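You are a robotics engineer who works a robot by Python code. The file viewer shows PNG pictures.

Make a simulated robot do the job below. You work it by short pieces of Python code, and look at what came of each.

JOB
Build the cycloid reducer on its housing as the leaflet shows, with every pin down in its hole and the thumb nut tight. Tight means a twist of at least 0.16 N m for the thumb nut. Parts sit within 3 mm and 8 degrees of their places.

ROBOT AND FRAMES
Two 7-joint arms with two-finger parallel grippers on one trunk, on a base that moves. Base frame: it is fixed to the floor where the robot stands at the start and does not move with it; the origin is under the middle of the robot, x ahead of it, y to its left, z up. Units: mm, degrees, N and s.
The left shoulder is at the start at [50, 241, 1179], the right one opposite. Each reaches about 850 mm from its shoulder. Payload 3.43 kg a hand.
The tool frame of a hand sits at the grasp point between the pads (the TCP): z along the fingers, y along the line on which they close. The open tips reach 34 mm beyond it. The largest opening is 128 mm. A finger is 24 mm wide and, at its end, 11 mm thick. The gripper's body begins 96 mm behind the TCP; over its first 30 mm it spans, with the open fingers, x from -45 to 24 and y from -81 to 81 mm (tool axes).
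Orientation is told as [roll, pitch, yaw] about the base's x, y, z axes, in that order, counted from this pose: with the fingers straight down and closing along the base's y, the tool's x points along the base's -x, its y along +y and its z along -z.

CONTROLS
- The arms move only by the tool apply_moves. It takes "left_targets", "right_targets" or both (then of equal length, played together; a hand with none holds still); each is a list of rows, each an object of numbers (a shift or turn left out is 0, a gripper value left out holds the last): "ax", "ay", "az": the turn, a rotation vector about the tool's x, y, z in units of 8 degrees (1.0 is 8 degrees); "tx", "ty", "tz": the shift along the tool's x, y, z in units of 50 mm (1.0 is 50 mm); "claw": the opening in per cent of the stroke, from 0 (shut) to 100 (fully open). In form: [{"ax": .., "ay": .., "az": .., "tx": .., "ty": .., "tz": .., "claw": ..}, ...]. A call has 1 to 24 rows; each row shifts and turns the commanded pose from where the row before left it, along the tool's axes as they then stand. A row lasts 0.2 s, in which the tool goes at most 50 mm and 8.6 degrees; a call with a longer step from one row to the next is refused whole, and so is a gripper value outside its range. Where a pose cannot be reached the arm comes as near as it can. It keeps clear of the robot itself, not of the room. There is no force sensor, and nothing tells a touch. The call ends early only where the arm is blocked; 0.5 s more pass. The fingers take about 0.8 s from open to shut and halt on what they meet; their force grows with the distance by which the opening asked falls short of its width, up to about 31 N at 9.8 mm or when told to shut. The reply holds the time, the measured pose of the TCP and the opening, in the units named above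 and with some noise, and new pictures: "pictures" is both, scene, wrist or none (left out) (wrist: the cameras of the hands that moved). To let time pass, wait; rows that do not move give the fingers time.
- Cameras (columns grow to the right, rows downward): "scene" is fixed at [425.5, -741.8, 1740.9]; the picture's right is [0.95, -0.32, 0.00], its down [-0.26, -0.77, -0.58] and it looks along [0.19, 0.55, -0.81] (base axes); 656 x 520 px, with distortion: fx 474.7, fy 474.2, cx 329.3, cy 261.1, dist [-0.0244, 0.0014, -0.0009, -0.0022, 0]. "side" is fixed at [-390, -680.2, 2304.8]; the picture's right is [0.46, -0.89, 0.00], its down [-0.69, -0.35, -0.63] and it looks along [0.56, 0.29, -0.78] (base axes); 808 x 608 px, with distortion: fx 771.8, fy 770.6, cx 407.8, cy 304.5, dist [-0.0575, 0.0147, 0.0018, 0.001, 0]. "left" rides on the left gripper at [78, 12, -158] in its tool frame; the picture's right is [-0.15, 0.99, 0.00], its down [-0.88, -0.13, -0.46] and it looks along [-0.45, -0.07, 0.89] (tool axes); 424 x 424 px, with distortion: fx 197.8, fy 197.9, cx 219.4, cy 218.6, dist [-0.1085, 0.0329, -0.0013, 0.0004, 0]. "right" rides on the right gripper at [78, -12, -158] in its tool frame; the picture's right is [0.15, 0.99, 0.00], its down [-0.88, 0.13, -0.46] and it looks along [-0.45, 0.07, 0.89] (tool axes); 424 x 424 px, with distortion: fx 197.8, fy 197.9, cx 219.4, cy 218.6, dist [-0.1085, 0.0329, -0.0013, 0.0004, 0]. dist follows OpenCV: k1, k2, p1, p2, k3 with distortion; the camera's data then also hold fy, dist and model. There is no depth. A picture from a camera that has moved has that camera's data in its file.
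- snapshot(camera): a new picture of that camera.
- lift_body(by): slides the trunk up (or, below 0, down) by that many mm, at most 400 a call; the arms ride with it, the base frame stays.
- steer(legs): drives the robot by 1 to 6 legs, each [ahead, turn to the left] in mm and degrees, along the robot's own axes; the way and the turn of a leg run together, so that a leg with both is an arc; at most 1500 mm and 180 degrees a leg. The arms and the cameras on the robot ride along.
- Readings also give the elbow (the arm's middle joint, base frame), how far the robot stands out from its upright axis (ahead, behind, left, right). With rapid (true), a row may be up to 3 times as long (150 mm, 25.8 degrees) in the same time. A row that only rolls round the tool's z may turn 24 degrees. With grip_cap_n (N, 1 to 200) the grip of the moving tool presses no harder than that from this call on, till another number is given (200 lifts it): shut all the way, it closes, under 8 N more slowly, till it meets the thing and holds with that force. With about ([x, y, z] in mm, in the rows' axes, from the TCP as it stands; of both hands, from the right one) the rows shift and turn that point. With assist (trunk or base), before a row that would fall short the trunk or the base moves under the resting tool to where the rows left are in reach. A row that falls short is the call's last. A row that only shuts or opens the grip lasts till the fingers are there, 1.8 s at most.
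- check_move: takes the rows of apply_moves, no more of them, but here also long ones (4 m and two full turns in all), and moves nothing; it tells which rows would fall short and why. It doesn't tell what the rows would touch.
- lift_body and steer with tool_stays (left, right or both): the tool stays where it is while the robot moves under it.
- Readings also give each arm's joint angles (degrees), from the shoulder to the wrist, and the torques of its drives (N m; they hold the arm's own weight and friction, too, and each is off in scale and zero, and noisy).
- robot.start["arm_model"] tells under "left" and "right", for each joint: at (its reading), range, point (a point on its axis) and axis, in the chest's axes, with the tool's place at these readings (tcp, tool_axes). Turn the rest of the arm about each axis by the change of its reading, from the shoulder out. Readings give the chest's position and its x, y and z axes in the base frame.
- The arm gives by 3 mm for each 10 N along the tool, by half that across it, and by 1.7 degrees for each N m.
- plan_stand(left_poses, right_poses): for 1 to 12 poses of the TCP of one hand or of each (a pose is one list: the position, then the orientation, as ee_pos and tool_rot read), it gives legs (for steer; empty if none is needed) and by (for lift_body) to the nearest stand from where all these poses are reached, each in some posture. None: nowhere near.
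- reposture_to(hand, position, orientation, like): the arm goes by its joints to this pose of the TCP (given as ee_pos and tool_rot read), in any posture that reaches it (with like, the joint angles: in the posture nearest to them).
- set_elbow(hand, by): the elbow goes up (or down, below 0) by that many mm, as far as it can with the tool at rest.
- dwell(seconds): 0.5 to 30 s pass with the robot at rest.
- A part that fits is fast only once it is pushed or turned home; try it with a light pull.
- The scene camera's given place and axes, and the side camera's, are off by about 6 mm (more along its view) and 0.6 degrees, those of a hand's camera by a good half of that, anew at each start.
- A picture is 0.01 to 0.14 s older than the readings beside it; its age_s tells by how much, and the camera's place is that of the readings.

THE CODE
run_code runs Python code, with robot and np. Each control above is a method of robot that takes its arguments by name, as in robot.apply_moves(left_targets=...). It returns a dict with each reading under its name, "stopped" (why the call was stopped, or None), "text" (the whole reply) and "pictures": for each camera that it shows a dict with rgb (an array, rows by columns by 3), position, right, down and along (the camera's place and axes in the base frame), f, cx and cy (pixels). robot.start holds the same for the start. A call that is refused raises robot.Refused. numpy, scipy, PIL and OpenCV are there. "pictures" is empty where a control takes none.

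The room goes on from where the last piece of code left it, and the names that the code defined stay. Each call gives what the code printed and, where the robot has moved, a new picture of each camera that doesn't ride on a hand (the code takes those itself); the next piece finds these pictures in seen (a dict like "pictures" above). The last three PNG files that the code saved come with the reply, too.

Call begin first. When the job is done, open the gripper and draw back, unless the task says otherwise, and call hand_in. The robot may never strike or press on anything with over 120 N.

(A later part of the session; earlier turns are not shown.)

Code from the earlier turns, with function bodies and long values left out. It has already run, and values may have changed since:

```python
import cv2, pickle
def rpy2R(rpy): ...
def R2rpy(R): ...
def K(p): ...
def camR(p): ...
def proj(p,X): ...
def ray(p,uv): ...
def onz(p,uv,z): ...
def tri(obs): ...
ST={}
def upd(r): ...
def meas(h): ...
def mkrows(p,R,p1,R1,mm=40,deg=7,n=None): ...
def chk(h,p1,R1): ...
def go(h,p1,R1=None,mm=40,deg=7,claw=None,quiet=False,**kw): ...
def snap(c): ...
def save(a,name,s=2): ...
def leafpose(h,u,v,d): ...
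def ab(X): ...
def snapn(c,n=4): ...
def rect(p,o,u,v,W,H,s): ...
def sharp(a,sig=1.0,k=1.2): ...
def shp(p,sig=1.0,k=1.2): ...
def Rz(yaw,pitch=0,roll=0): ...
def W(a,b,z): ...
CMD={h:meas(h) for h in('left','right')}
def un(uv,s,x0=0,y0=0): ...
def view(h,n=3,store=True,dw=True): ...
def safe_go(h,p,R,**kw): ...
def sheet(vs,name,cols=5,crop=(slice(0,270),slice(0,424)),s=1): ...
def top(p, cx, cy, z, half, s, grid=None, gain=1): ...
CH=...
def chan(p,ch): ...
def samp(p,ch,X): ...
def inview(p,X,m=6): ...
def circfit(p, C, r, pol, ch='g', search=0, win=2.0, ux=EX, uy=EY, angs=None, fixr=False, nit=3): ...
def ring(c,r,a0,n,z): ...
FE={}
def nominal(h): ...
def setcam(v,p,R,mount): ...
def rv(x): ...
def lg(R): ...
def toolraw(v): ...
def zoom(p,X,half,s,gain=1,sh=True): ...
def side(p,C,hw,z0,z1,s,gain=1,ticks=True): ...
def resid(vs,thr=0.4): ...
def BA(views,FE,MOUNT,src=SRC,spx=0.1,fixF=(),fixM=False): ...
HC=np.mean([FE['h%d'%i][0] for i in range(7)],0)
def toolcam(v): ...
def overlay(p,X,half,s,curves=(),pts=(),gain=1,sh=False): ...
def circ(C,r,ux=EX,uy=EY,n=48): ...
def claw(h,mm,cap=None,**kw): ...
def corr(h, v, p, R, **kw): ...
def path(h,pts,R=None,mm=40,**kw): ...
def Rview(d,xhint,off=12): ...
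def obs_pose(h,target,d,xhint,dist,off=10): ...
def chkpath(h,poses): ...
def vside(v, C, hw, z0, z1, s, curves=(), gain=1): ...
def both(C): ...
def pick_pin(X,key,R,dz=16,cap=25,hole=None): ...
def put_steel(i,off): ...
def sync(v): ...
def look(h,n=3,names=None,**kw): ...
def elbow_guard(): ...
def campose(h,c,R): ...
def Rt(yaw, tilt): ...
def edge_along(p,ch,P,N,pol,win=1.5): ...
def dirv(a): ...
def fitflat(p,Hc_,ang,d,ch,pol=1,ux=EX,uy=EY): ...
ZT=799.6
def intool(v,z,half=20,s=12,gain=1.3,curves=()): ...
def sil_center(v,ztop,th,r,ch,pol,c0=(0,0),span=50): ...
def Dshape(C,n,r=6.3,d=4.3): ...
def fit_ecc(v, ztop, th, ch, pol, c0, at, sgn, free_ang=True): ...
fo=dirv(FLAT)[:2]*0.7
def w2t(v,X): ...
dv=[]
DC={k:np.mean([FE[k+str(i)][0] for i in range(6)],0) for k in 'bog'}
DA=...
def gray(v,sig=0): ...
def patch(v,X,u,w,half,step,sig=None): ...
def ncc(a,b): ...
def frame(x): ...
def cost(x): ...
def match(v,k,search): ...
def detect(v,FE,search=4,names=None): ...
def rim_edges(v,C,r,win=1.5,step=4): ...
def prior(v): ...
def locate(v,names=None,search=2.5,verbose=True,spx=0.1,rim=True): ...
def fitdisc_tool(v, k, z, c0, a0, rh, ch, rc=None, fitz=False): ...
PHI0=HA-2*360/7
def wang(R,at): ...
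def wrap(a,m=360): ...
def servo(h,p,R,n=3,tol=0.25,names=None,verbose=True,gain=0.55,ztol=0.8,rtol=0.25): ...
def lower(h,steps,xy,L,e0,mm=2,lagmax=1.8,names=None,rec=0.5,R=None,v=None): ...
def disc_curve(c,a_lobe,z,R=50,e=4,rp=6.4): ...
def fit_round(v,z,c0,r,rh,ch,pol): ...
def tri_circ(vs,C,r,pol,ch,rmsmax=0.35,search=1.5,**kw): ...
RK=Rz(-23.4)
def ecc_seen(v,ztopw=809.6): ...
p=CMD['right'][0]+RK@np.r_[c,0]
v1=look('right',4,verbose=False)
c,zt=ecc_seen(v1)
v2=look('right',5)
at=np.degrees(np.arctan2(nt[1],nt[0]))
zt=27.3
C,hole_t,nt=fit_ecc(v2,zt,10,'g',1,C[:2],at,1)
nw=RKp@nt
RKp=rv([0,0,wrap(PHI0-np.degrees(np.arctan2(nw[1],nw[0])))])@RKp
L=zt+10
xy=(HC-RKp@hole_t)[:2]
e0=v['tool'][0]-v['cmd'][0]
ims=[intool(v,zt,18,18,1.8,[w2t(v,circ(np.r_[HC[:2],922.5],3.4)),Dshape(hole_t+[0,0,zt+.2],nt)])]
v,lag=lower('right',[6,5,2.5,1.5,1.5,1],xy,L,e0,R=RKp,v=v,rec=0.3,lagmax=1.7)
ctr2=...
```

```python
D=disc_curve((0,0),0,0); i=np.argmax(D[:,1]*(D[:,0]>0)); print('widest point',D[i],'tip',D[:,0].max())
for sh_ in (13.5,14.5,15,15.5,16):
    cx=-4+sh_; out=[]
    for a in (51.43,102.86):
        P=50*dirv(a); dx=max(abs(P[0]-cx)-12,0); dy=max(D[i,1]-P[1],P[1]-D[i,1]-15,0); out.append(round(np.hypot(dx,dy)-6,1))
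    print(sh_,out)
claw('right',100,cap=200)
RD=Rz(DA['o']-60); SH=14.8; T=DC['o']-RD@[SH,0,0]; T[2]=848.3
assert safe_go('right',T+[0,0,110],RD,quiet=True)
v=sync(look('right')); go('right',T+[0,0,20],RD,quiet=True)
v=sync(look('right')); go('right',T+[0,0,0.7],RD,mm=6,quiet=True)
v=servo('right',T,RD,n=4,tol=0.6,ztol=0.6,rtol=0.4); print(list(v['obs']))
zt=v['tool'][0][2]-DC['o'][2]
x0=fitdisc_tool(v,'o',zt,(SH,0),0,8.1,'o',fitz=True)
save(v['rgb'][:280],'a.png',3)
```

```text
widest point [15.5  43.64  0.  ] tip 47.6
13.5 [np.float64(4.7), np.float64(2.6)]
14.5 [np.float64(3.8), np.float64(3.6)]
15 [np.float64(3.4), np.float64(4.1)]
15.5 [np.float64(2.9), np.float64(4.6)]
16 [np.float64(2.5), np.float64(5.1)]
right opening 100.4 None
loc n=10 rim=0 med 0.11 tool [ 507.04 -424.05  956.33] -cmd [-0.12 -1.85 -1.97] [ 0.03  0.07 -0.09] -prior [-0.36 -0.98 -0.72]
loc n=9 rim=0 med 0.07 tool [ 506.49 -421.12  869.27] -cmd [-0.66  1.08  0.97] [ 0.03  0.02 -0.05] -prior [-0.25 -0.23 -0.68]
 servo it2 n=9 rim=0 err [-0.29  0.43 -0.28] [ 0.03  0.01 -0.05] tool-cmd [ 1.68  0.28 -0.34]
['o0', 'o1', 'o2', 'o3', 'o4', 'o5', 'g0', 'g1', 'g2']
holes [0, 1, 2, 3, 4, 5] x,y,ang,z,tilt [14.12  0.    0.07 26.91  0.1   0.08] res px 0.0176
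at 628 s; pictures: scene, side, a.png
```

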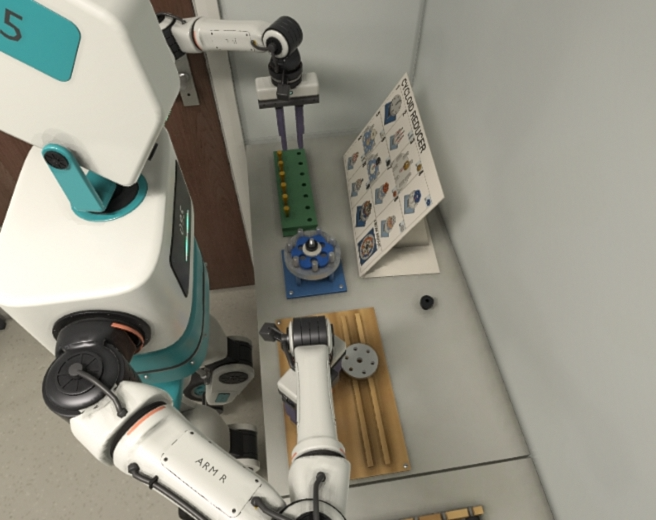

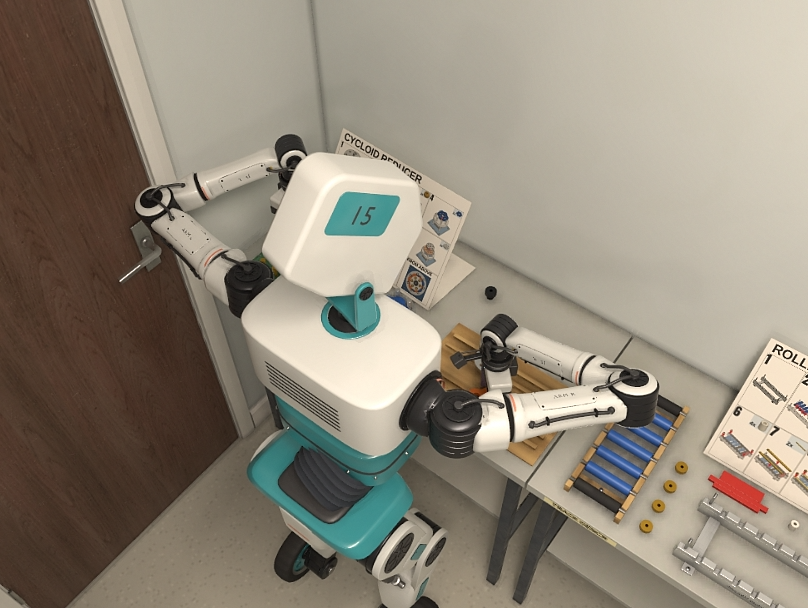

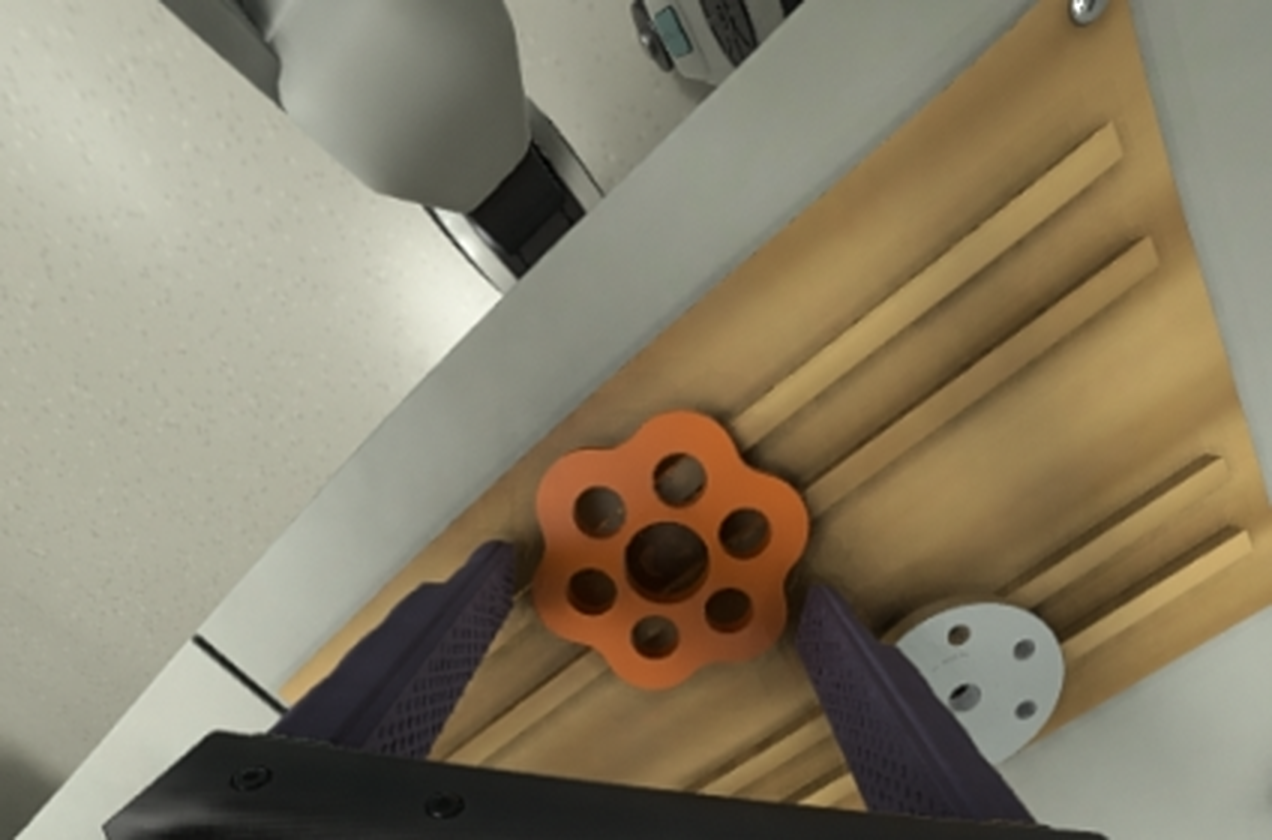

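```python
for i in range(6): FE.pop('o%d'%i)
claw('right',0,cap=31)
v1=view('right',3); x1=fitdisc_tool(v1,'o',zt,x0[:2],0,8.1,'o',fitz=True)
go('right',CMD['right'][0]+[0,0,6],mm=3,quiet=True)
v1=view('right',3); x1=fitdisc_tool(v1,'o',zt,x0[:2],0,8.1,'o',fitz=True)
go('right',np.r_[CMD['right'][0][:2],1000],mm=20,quiet=True)
v2=look('right',5); print(ST['right_opening'],zt)
save(intool(v2,zt,66,7,1.3,[circ(X,8.3) for X in ring(x1[:2],27,x1[2],6,zt)]+[disc_curve(x1[:2],x1[2],zt)]),'a.png',1)
```

```text
right opening 85.7 None
holes [0, 1, 2, 3, 4, 5] x,y,ang,z,tilt [14.23 -0.1   0.09 26.71  0.18  0.3 ] res px 0.011200000000000002
holes [0, 1, 3, 4, 5] x,y,ang,z,tilt [14.19 -0.1   0.06 26.76 -0.05  0.14] res px 0.0144
loc n=5 rim=0 med 0.08 tool [ 505.59 -422.19 1000.9 ] -cmd [ 0.39 -0.14  0.9 ] [-0.05  0.06 -0.01] -prior [-0.27 -0.53  0.1 ]
85.7 26.549765269314662
at 634 s; pictures: scene, side, a.png
```

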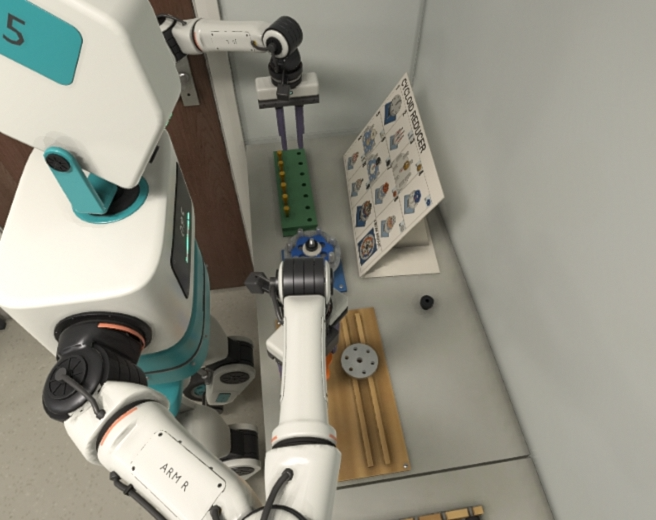

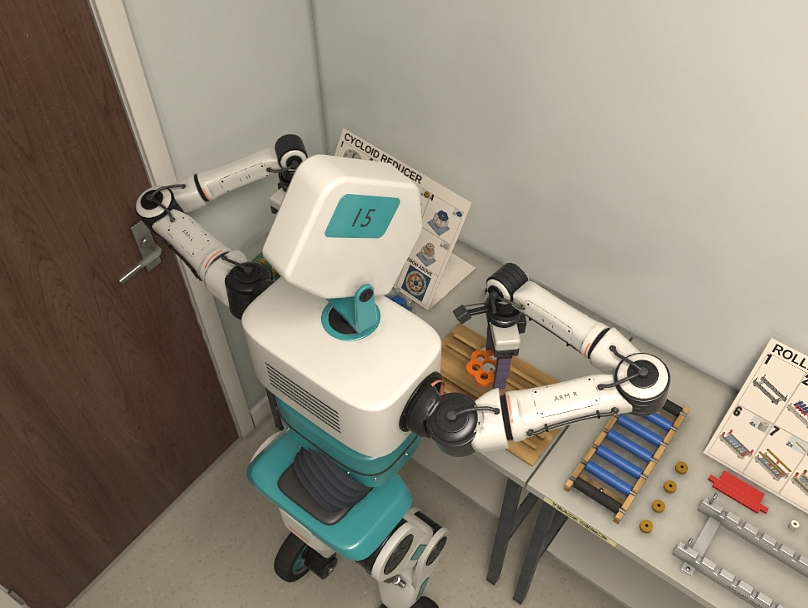

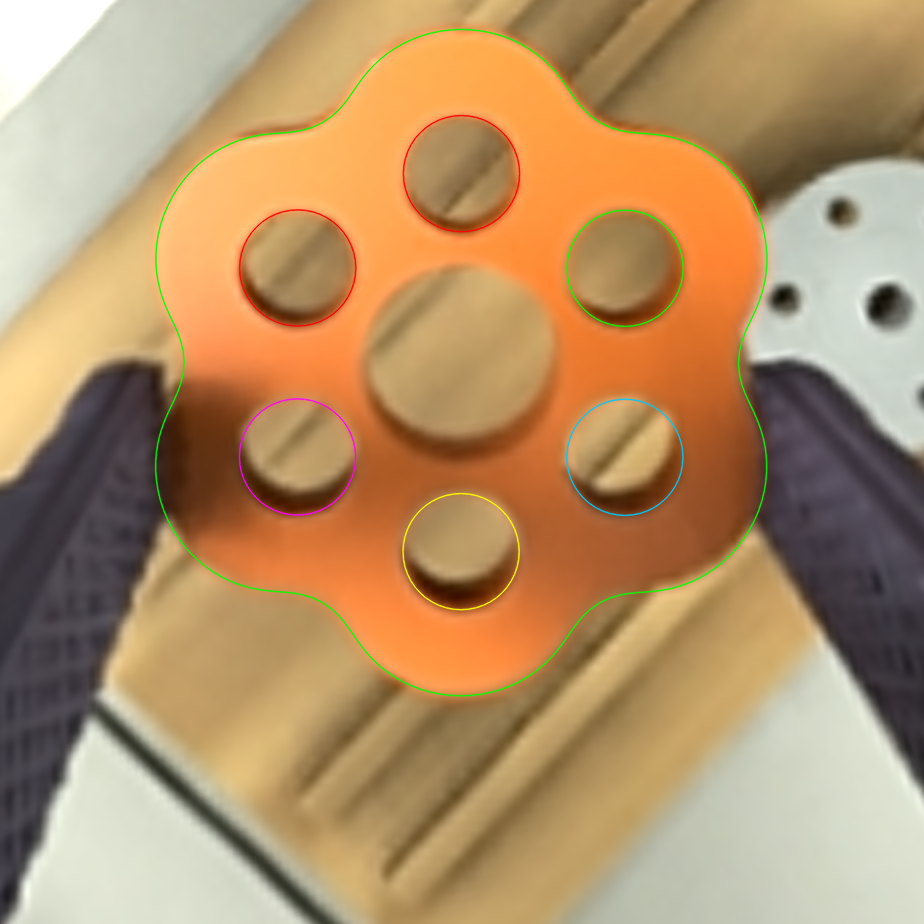

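```python
zt=26.75; L=zt+9
RDp=Rz(PHI0); RDp=rv([0,0,wrap(PHI0-wang(RDp,180+x1[2]))])@RDp
xy=(ctr2-RDp@[x1[0],x1[1],0])[:2]
assert safe_go('right',np.r_[xy,1000],RDp,mm=25,quiet=True)
v=sync(look('right')); go('right',np.r_[xy,930+L],mm=12,quiet=True)
v=servo('right',np.r_[xy,929+L],RDp,n=3,tol=0.6,rtol=0.3); e0=v['tool'][0]-v['cmd'][0]
ims=[intool(v,zt,66,5,1.3,[circ(X,8.3) for X in ring(x1[:2],27,x1[2],6,zt)]+[disc_curve(x1[:2],x1[2],zt)])]
v,lag=lower('right',[8,6,5,4],xy,L,e0,R=RDp,v=v,mm=4)
v=servo('right',np.r_[xy,906+L],RDp,n=5,tol=0.45,rtol=0.35,ztol=1.2); e0=v['tool'][0]-v['cmd'][0]
v,lag=lower('right',[3,2,2,2,3],xy,L,e0,R=RDp,v=v,rec=0.4)
ims.append(intool(v,zt,66,5,1.3,[circ(X,8.3) for X in ring(x1[:2],27,x1[2],6,zt)]+[disc_curve(x1[:2],x1[2],zt)])); sheet(ims,'a.png',2)
```

```text
loc n=14 rim=55 med 0.16 tool [ 600.31 -128.53 1000.05] -cmd [ 2.57 -0.42  0.05] [0.34 0.13 0.04] -prior [-0.51 -0.31 -0.51]
 servo it3 n=14 rim=48 err [-0.64 -0.42  0.24] [-0.07 -0.06  0.02] tool-cmd [-1.61 -0.46  1.22]
  n=12 bottom z 920.6 lag -0.7 xy err [-0.71 -0.08] rot [-0.09 -0.07  0.01] open 85.7
  n=12 bottom z 914.8 lag -0.5 xy err [-0.21 -0.06] rot [-0.09 -0.03  0.  ] open 85.7
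  n=12 bottom z 909.8 lag -0.5 xy err [-0.29  0.05] rot [-0.1  -0.06  0.  ] open 85.7
  n=12 bottom z 905.3 lag -1.0 xy err [0.04 0.41] rot [-0.09 -0.04  0.02] open 85.7
 servo it0 n=12 rim=62 err [ 0.17  0.35 -0.67] [-0.09 -0.04  0.01] tool-cmd [-1.72  0.05  0.31]
  n=12 bottom z 902.5 lag 0.2 xy err [0.21 0.18] rot [-0.1  -0.05  0.02] open 85.7
  n=12 bottom z 901.4 lag 1.0 xy err [0.27 0.17] rot [-0.12 -0.02 -0.  ] open 85.7
  n=12 bottom z 900.4 lag 2.1 xy err [0.16 0.17] rot [-0.    0.01  0.03] open 85.7
  RESISTS
at 650 s; pictures: scene, side, a.png
```

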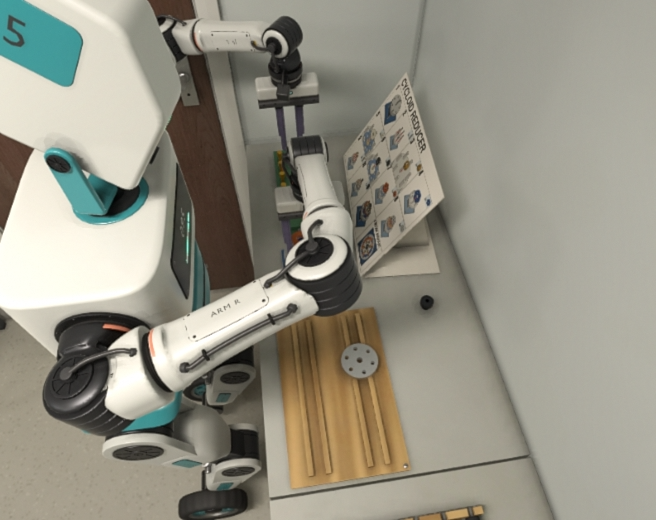

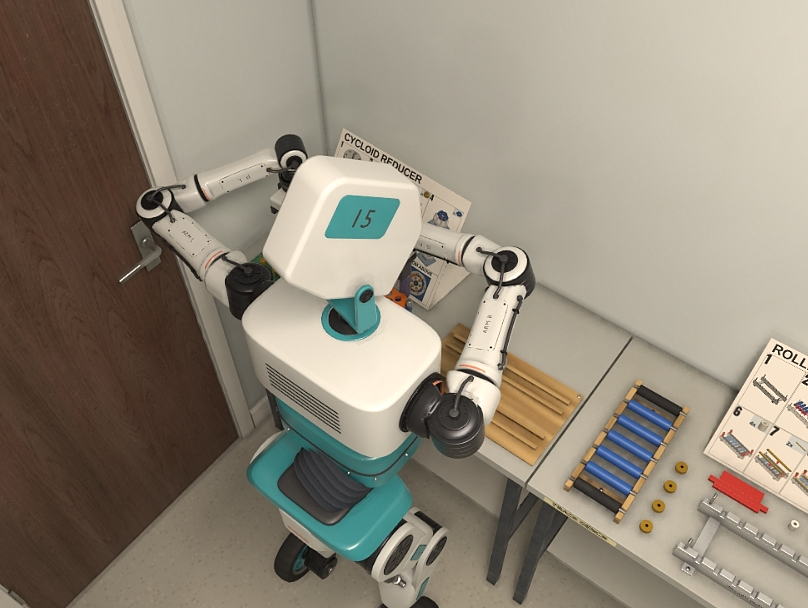

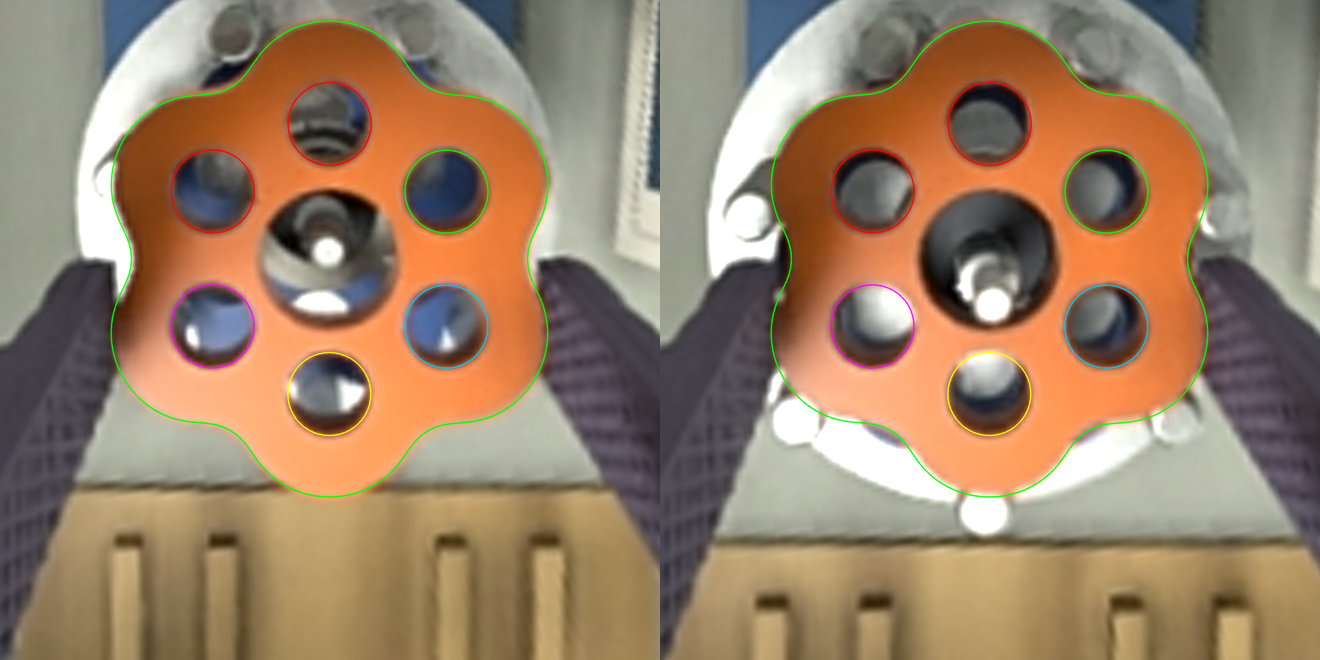

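```python
print(ST['right_joint torques'])
def wiggle(h,r,n=8,dz=0,turns=1):
    c=CMD[h][0].copy(); N=n*turns
    pts=[c+r*dirv(360*i/n)-[0,0,dz*i/N] for i in range(N+1)]+[c-[0,0,dz]]
    return path(h,pts)
wiggle('right',0.8)
v=look('right',2); print(v['tool'][0][2]-L,(v['tool'][0]-v['cmd'][0]-e0),v['tool'][0][:2]-xy,ST['right_joint torques'])
save(intool(v,zt,66,6,1.3,[circ(X,8.3) for X in ring(x1[:2],27,x1[2],6,zt)]+[disc_curve(x1[:2],x1[2],zt)]),'a.png',1)
```

```text
[11.56, 2.38, 5.56, -1.47, -0.04, -0.19, 0.04]
loc n=12 rim=58 med 0.22 tool [ 598.21 -128.64  934.65] -cmd [-1.17 -0.55  0.87] [ 0.11 -0.04  0.  ] -prior [-0.01  0.18 -0.22]
898.8950414710648 [ 0.55 -0.6   0.56] [ 0.47 -0.53] [13.01, 1.99, 6.75, -1.78, -0.06, 0.13, 0.01]
at 653 s; pictures: scene, side, a.png
```

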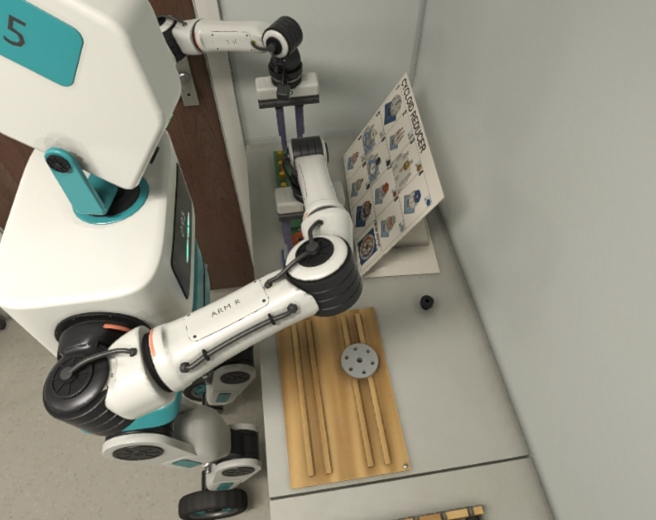

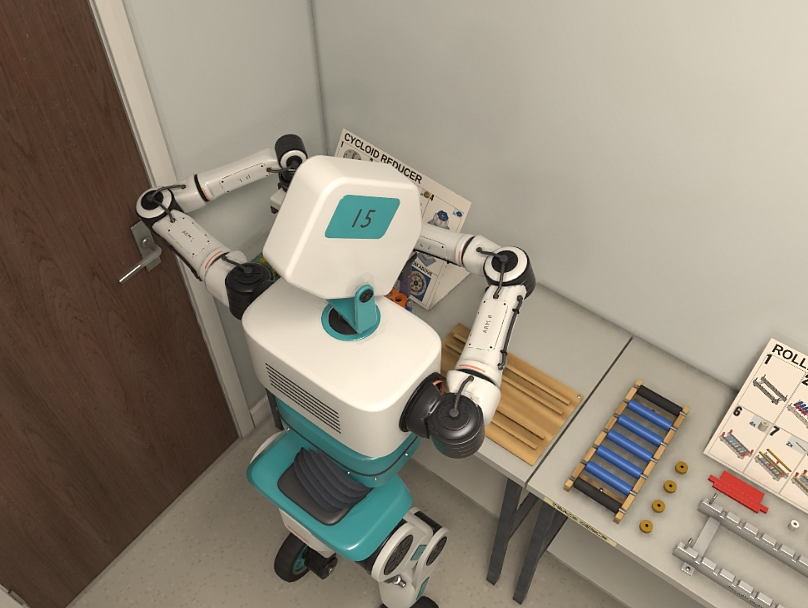

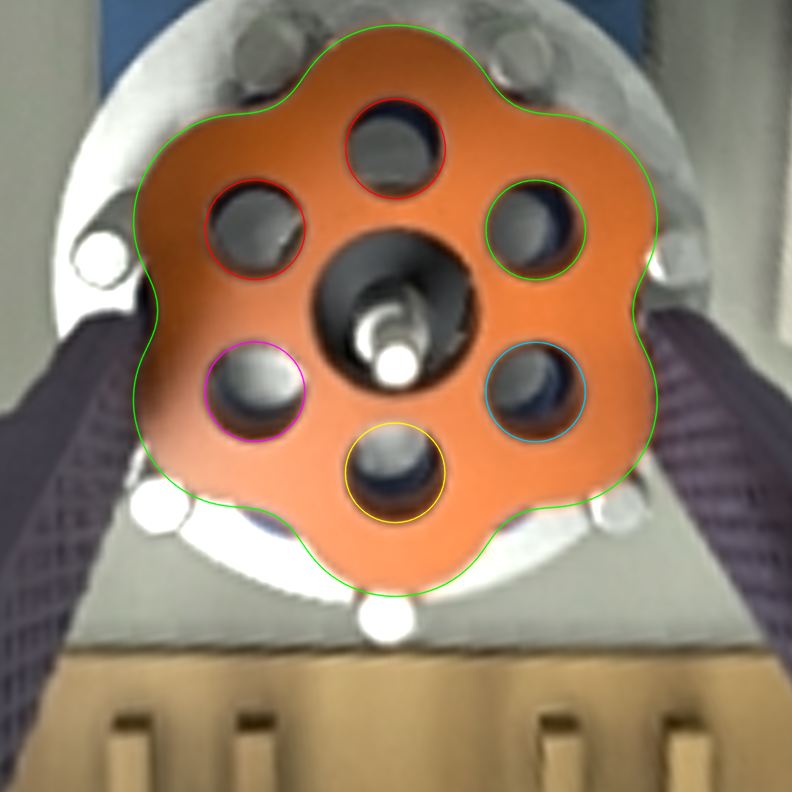

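```python
v,lag=lower('right',[2.5,2.5,2.5,1.5,1.5,1],xy,L,e0,R=RDp,v=v,rec=0.3,lagmax=2.3)
save(intool(v,zt,66,6,1.3,[circ(X,8.3) for X in ring(x1[:2],27,x1[2],6,zt)]+[disc_curve(x1[:2],x1[2],zt)]),'a.png',1)
```

```text
n=12 bottom z 896.5 lag 0.7 xy err [-0.08  0.55] rot [-0.1  -0.05  0.01] open 85.7
  n=12 bottom z 893.0 lag -0.3 xy err [ 0.44 -0.08] rot [-0.1  -0.01  0.02] open 85.7
  n=12 bottom z 891.2 lag 0.4 xy err [0.3  0.06] rot [-0.13 -0.07 -0.  ] open 85.7
  n=11 bottom z 890.7 lag 1.4 xy err [ 0.42 -0.04] rot [-0.06 -0.02  0.01] open 85.7
  n=11 bottom z 890.6 lag 2.8 xy err [ 0.4  -0.03] rot [-0.05 -0.03 -0.01] open 85.7
  RESISTS
at 659 s; pictures: scene, side, a.png
```

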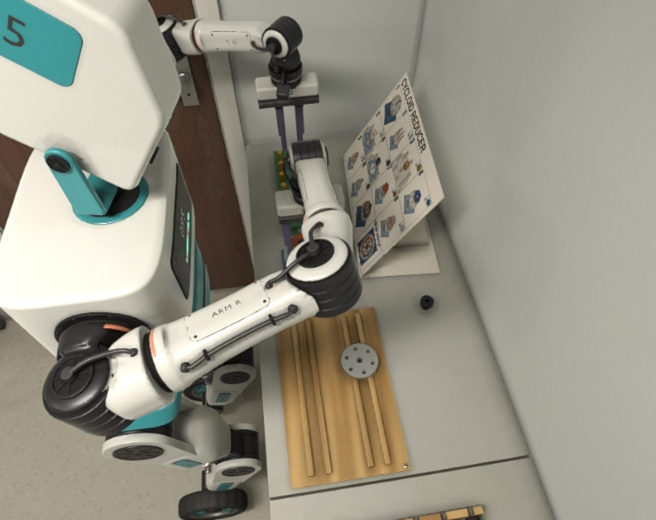

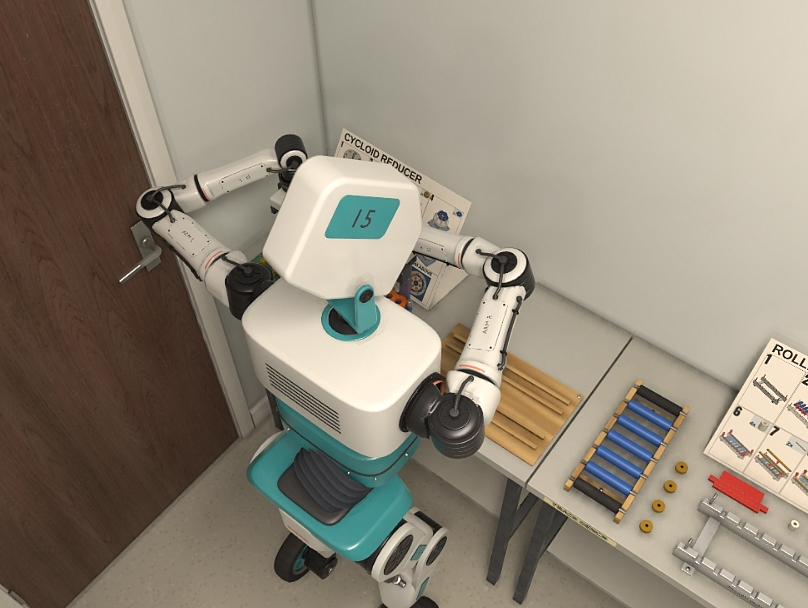

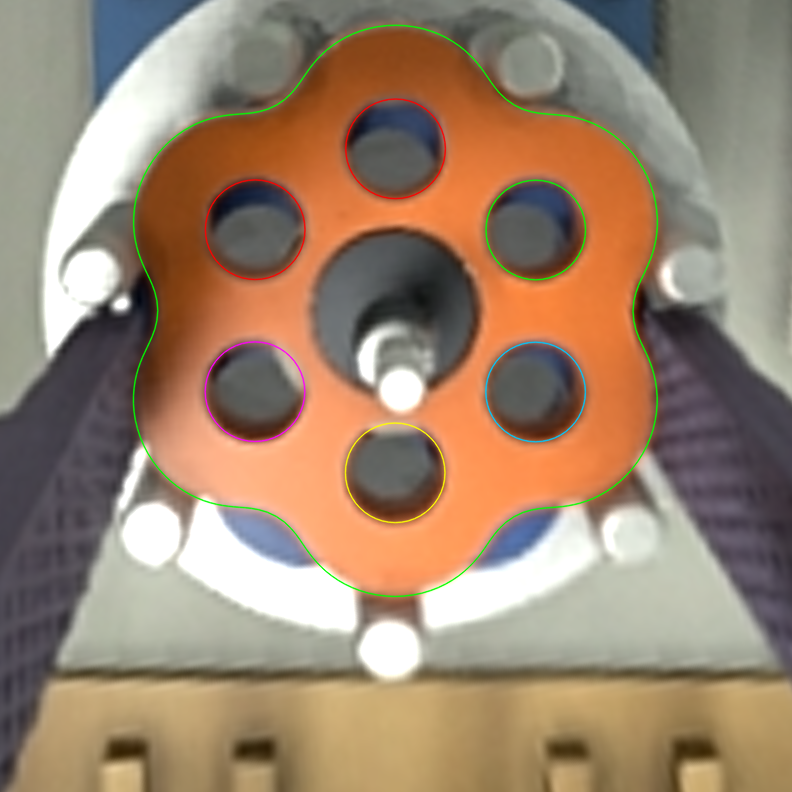

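```python
go('right',CMD['right'][0]+[0,0,2.5],quiet=True)
claw('right',95)
path('right',[(CMD['right'][0]+[0,0,22],5),np.r_[CMD['right'][0][:2],990]])
vs=[sync(look('right',4))]
for a,b,z,yaw in[(610,-110,970,-80),(670,-20,975,-10),(650,-100,970,-10)]:
    assert safe_go('right',W(a,b,z),Rz(yaw),quiet=True); vs.append(look('right',4))
CH['om']=np.array([1,0,-1.])
OH=[]
for X in ring(ctr2,27,PHI0,6,899.2):
    r=tri_circ(vs,X,8.2,1,'om'); print('orange hole',r and (r[0]-X,r[1:])); OH.append(r[0] if r else X)
sheet([overlay(q,np.r_[HC[:2],895],55,4,[disc_curve(ctr2,PHI0,899.2)]+[circ(X,3) for X in ring(HC,27,PHI0,6,899.2)]) for q in vs],'a.png',4)
sheet([top(vs[0],HC[0],HC[1],899.2,55,7),top(dv[3],*DC['g'],48,8)[:770,:770] if 0 else cv2.resize(top(dv[3],*DC['g'],45,8),(770,770))],'b.png',2)
```

```text
right opening 94.6 None
loc n=14 rim=81 med 0.17 tool [ 596.38 -127.48  991.47] -cmd [-2.53  0.61  1.47] [ 0.16 -0.07  0.01] -prior [ 0.82  0.25 -0.1 ]
loc n=10 rim=63 med 0.16 tool [ 582.53 -214.61  970.31] -cmd [ 0.89 -0.35  0.31] [0.06 0.18 0.02] -prior [ 0.16 -0.44 -0.2 ]
loc n=18 rim=64 med 0.06 tool [ 655.91 -136.38  974.64] -cmd [-0.43 -0.34 -0.36] [ 0.01 -0.3   0.02] -prior [-0.71  0.11 -0.17]
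loc n=13 rim=18 med 0.08 tool [ 624.42 -213.01  968.6 ] -cmd [ 1.66 -1.66 -1.4 ] [ 0.   -0.27 -0.01] -prior [-0.74 -0.73 -0.13]
orange hole (array([-0.43,  0.05, -0.54]), (4, np.float64(0.1)))
orange hole (array([-0.59,  0.01, -0.41]), (4, np.float64(0.1)))
orange hole (array([-0.67, -0.  ,  0.05]), (3, np.float64(0.2)))
orange hole (array([-0.6 , -0.03,  0.26]), (4, np.float64(0.1)))
orange hole (array([-0.51, -0.13, -0.02]), (4, np.float64(0.3)))
orange hole (array([-0.43, -0.13, -0.29]), (4, np.float64(0.2)))
at 669 s; pictures: scene, side, a.png, b.png
```

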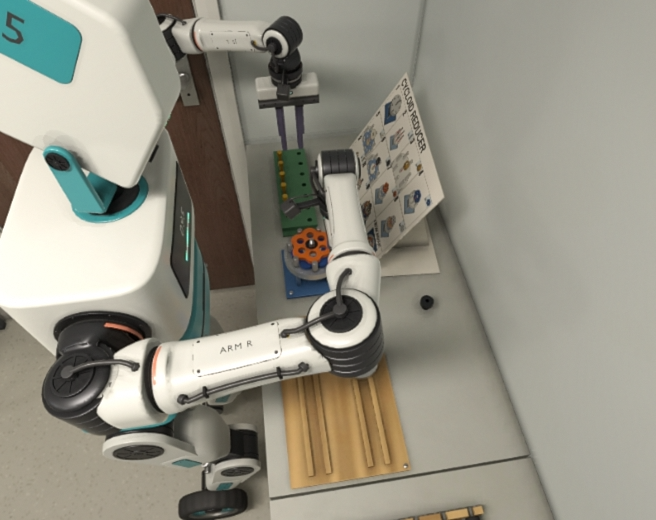

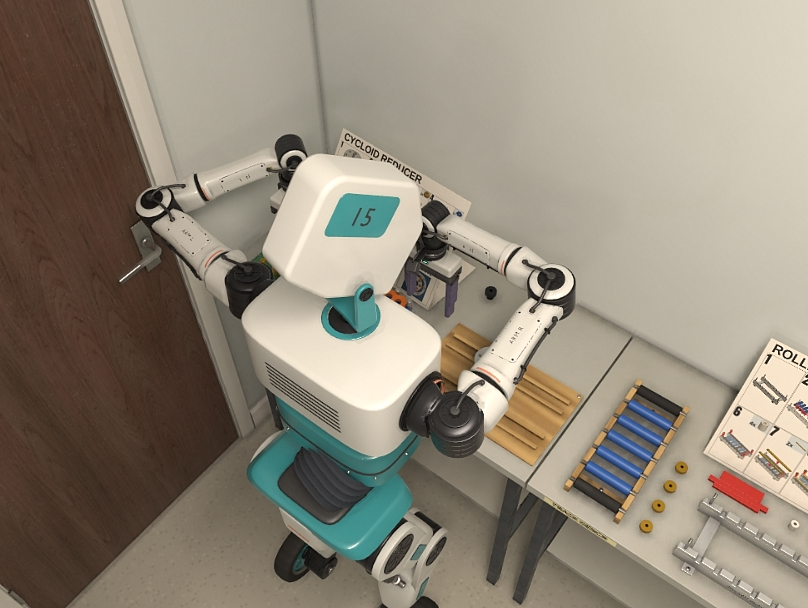

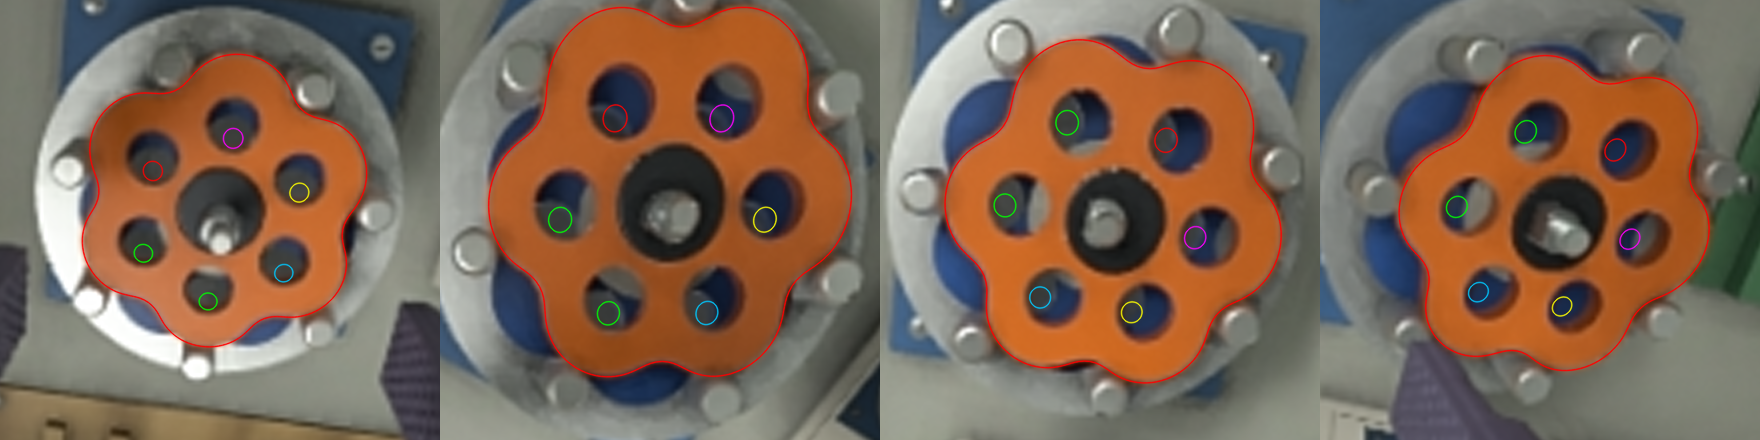

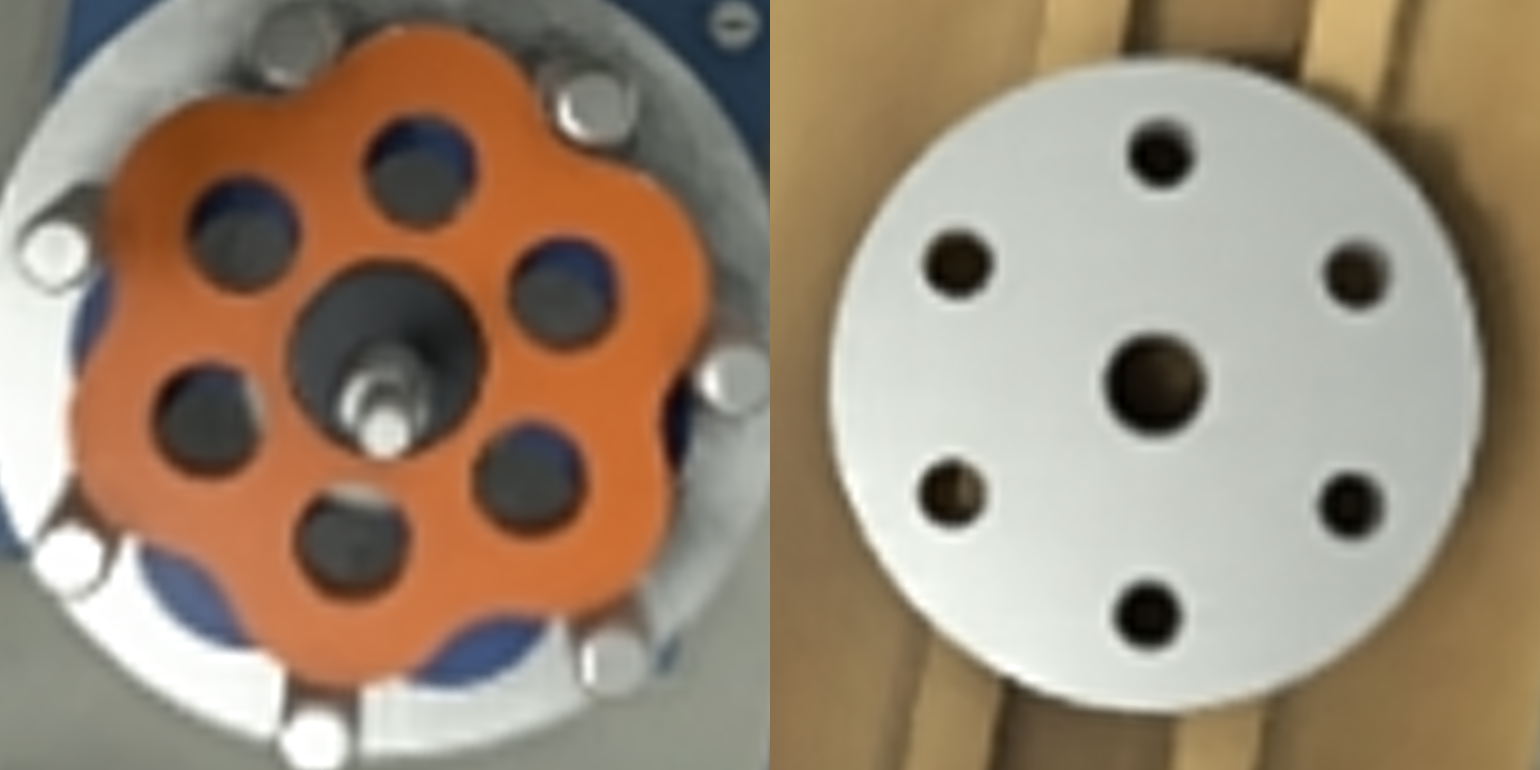

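```python
claw('right',90,cap=200)
RG=Rz(-36); T=DC['g'].copy(); T[2]=850.4
for i in range(6): FE['g%d'%i][1]=3.8
assert safe_go('right',T+[0,0,115],RG,quiet=True)
v=sync(look('right')); go('right',T+[0,0,20],RG,quiet=True)
v=sync(look('right')); go('right',T+[0,0,0.7],RG,mm=6,quiet=True)
v=servo('right',T,RG,n=5,tol=0.6,ztol=0.5,rtol=0.4); print(list(v['obs']))
zt=v['tool'][0][2]-DC['g'][2]
n=v['tool'][1].T@dirv(DA['g']); a0=np.degrees(np.arctan2(n[1],n[0]))
x0=fitdisc_tool(v,'g',zt,(0,0),a0,3.9,'g',fitz=True)
for i in range(6): FE.pop('g%d'%i)
claw('right',0,cap=31)
v1=view('right',3); x1=fitdisc_tool(v1,'g',zt,x0[:2],a0,3.9,'g',fitz=True)
go('right',CMD['right'][0]+[0,0,6],mm=3,quiet=True)
v2=view('right',4); x1=fitdisc_tool(v2,'g',zt,x0[:2],a0,3.9,'g',fitz=True); print(zt,a0,ST['right_opening'])
save(intool(v2,zt,48,9,1.1,[circ(X,4) for X in ring(x1[:2],27,x1[2],6,zt)]+[circ(np.r_[x1[:2],zt],38),circ(np.r_[x1[:2],zt],6.3)]),'a.png',1)
```

```text
right opening 89.9 None
loc n=7 rim=5 med 0.07 tool [ 617.26 -377.17  965.57] -cmd [-0.19 -1.16  0.17] [ 0.04  0.14 -0.06] -prior [-0.25 -0.21 -0.62]
loc n=6 rim=0 med 0.05 tool [ 618.14 -374.9   870.73] -cmd [0.69 1.11 0.33] [ 0.05  0.12 -0.03] -prior [-0.15 -0.73 -0.67]
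 servo it5 n=6 rim=0 err [ 0.11  0.11 -0.7 ] [ 0.08  0.16 -0.01] tool-cmd [ 0.96 -0.34 -2.27]
['g0', 'g1', 'g2', 'g3', 'g4', 'g5']
holes [0, 1, 2, 3, 4, 5] x,y,ang,z,tilt [  0.06  -0.15 115.59  27.95   0.04  -0.03] res px 0.0296
right opening 75.1 None
holes [0, 1, 2, 3, 4, 5] x,y,ang,z,tilt [ -0.01  -0.19 115.62  27.88   0.2    0.06] res px 0.0472
holes [0, 1, 2, 3, 4, 5] x,y,ang,z,tilt [ -0.01  -0.22 115.57  27.87   0.04   0.22] res px 0.04
28.3042246242469 115.59048090502175 75.1
at 684 s; pictures: scene, side, a.png
```

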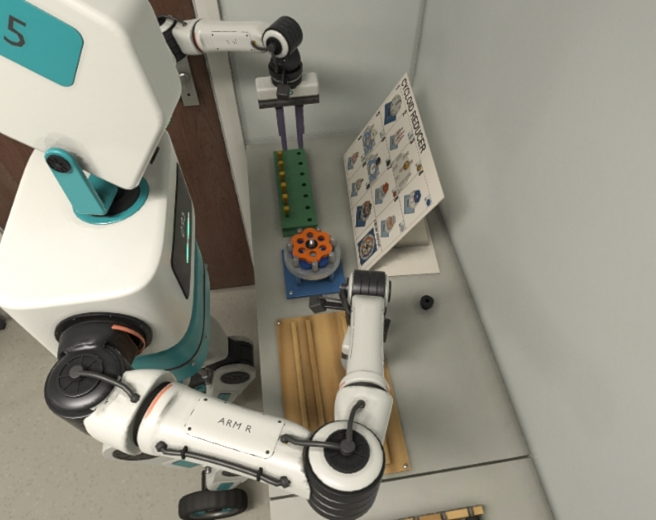

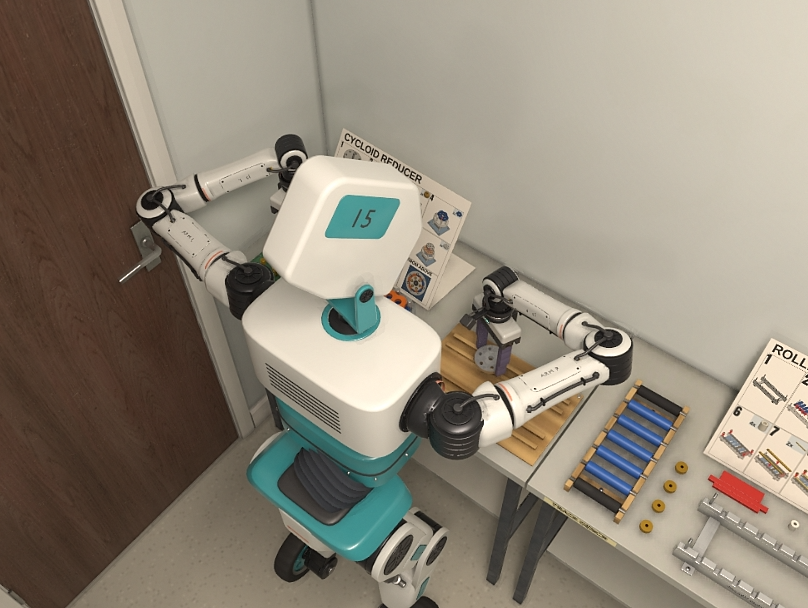

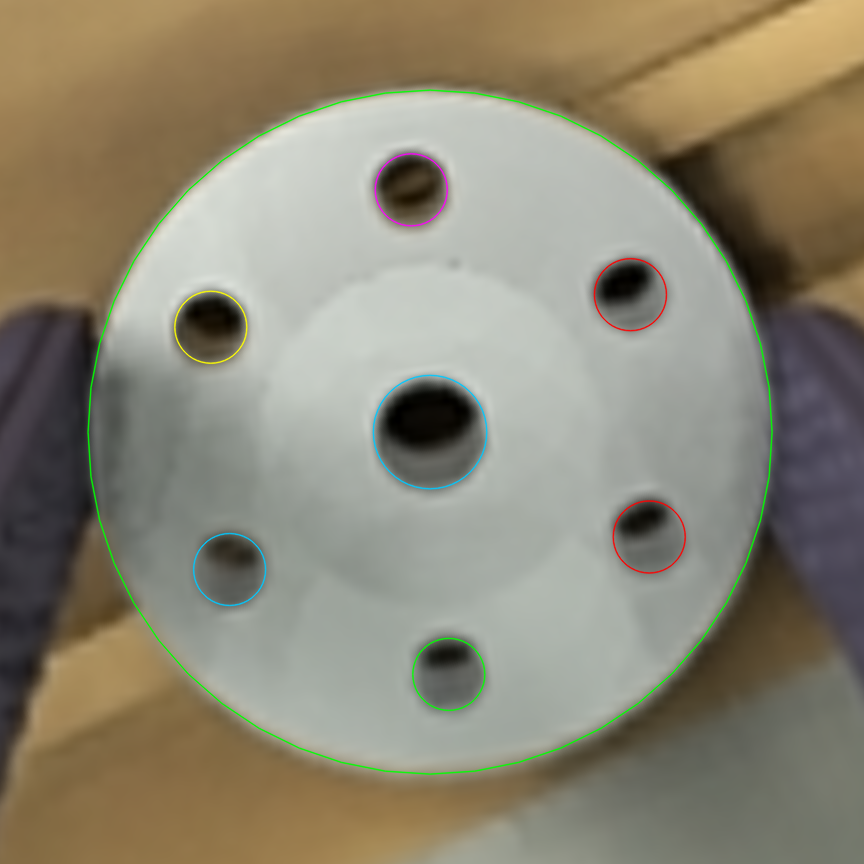

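```python
go('right',np.r_[CMD['right'][0][:2],995],mm=20,quiet=True)
zt=28.0; L=zt+10
RGp=Rz(-45); RGp=rv([0,0,wrap(PHI0-wang(RGp,x1[2]),60)])@RGp; print(R2rpy(RGp))
xy=(HC-RGp@[x1[0],x1[1],0])[:2]
assert safe_go('right',np.r_[xy,995],RGp,mm=25,quiet=True)
v=sync(look('right')); go('right',np.r_[xy,928+L],mm=10,quiet=True)
v=servo('right',np.r_[xy,927+L],RGp,n=4,tol=0.6,rtol=0.25,ztol=1.2); e0=v['tool'][0]-v['cmd'][0]
cvs=[circ(X,4) for X in ring(x1[:2],27,x1[2],6,zt)]+[circ(np.r_[x1[:2],zt],38),circ(np.r_[x1[:2],zt],6.3)]
ims=[intool(v,zt,48,7,1.1,cvs)]
v,lag=lower('right',[6,4,4],xy,L,e0,R=RGp,v=v,mm=3)
assert lag<1.8
v=servo('right',np.r_[xy,912.7+L],RGp,n=6,tol=0.35,rtol=0.3,ztol=1.0); e0=v['tool'][0]-v['cmd'][0]
v,lag=lower('right',[3,2,3],xy,L,e0,R=RGp,v=v,rec=0.3)
ims.append(intool(v,zt,48,7,1.1,cvs)); sheet(ims,'a.png',2)
```

```text
[  0.     0.   -45.02]
loc n=12 rim=46 med 0.08 tool [ 599.66 -118.21  993.07] -cmd [ 0.02 -0.3  -1.93] [0.07 0.08 0.02] -prior [0.65 0.26 0.18]
 servo it3 n=11 rim=40 err [ 0.18 -0.46  0.43] [0.02 0.1  0.02] tool-cmd [0.56 0.16 0.8 ]
  n=10 bottom z 921.5 lag 0.1 xy err [-0.1  -0.53] rot [0.03 0.13 0.02] open 75.1
  n=12 bottom z 916.8 lag -0.6 xy err [-1.07 -0.19] rot [0.05 0.08 0.03] open 75.1
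  n=11 bottom z 913.5 lag 0.1 xy err [0.8  0.37] rot [0.03 0.09 0.02] open 75.1
 servo it6 n=11 rim=48 err [-0.24  0.61 -0.2 ] [0.02 0.07 0.02] tool-cmd [0.86 0.28 1.01]
  n=11 bottom z 909.1 lag -0.4 xy err [-0.02  0.48] rot [0.01 0.07 0.03] open 75.1
  n=10 bottom z 907.3 lag -0.2 xy err [0.1  0.33] rot [0.02 0.08 0.03] open 75.1
  n=11 bottom z 904.1 lag -0.4 xy err [0.28 0.13] rot [0.03 0.11 0.03] open 75.1
at 707 s; pictures: scene, side, a.png
```

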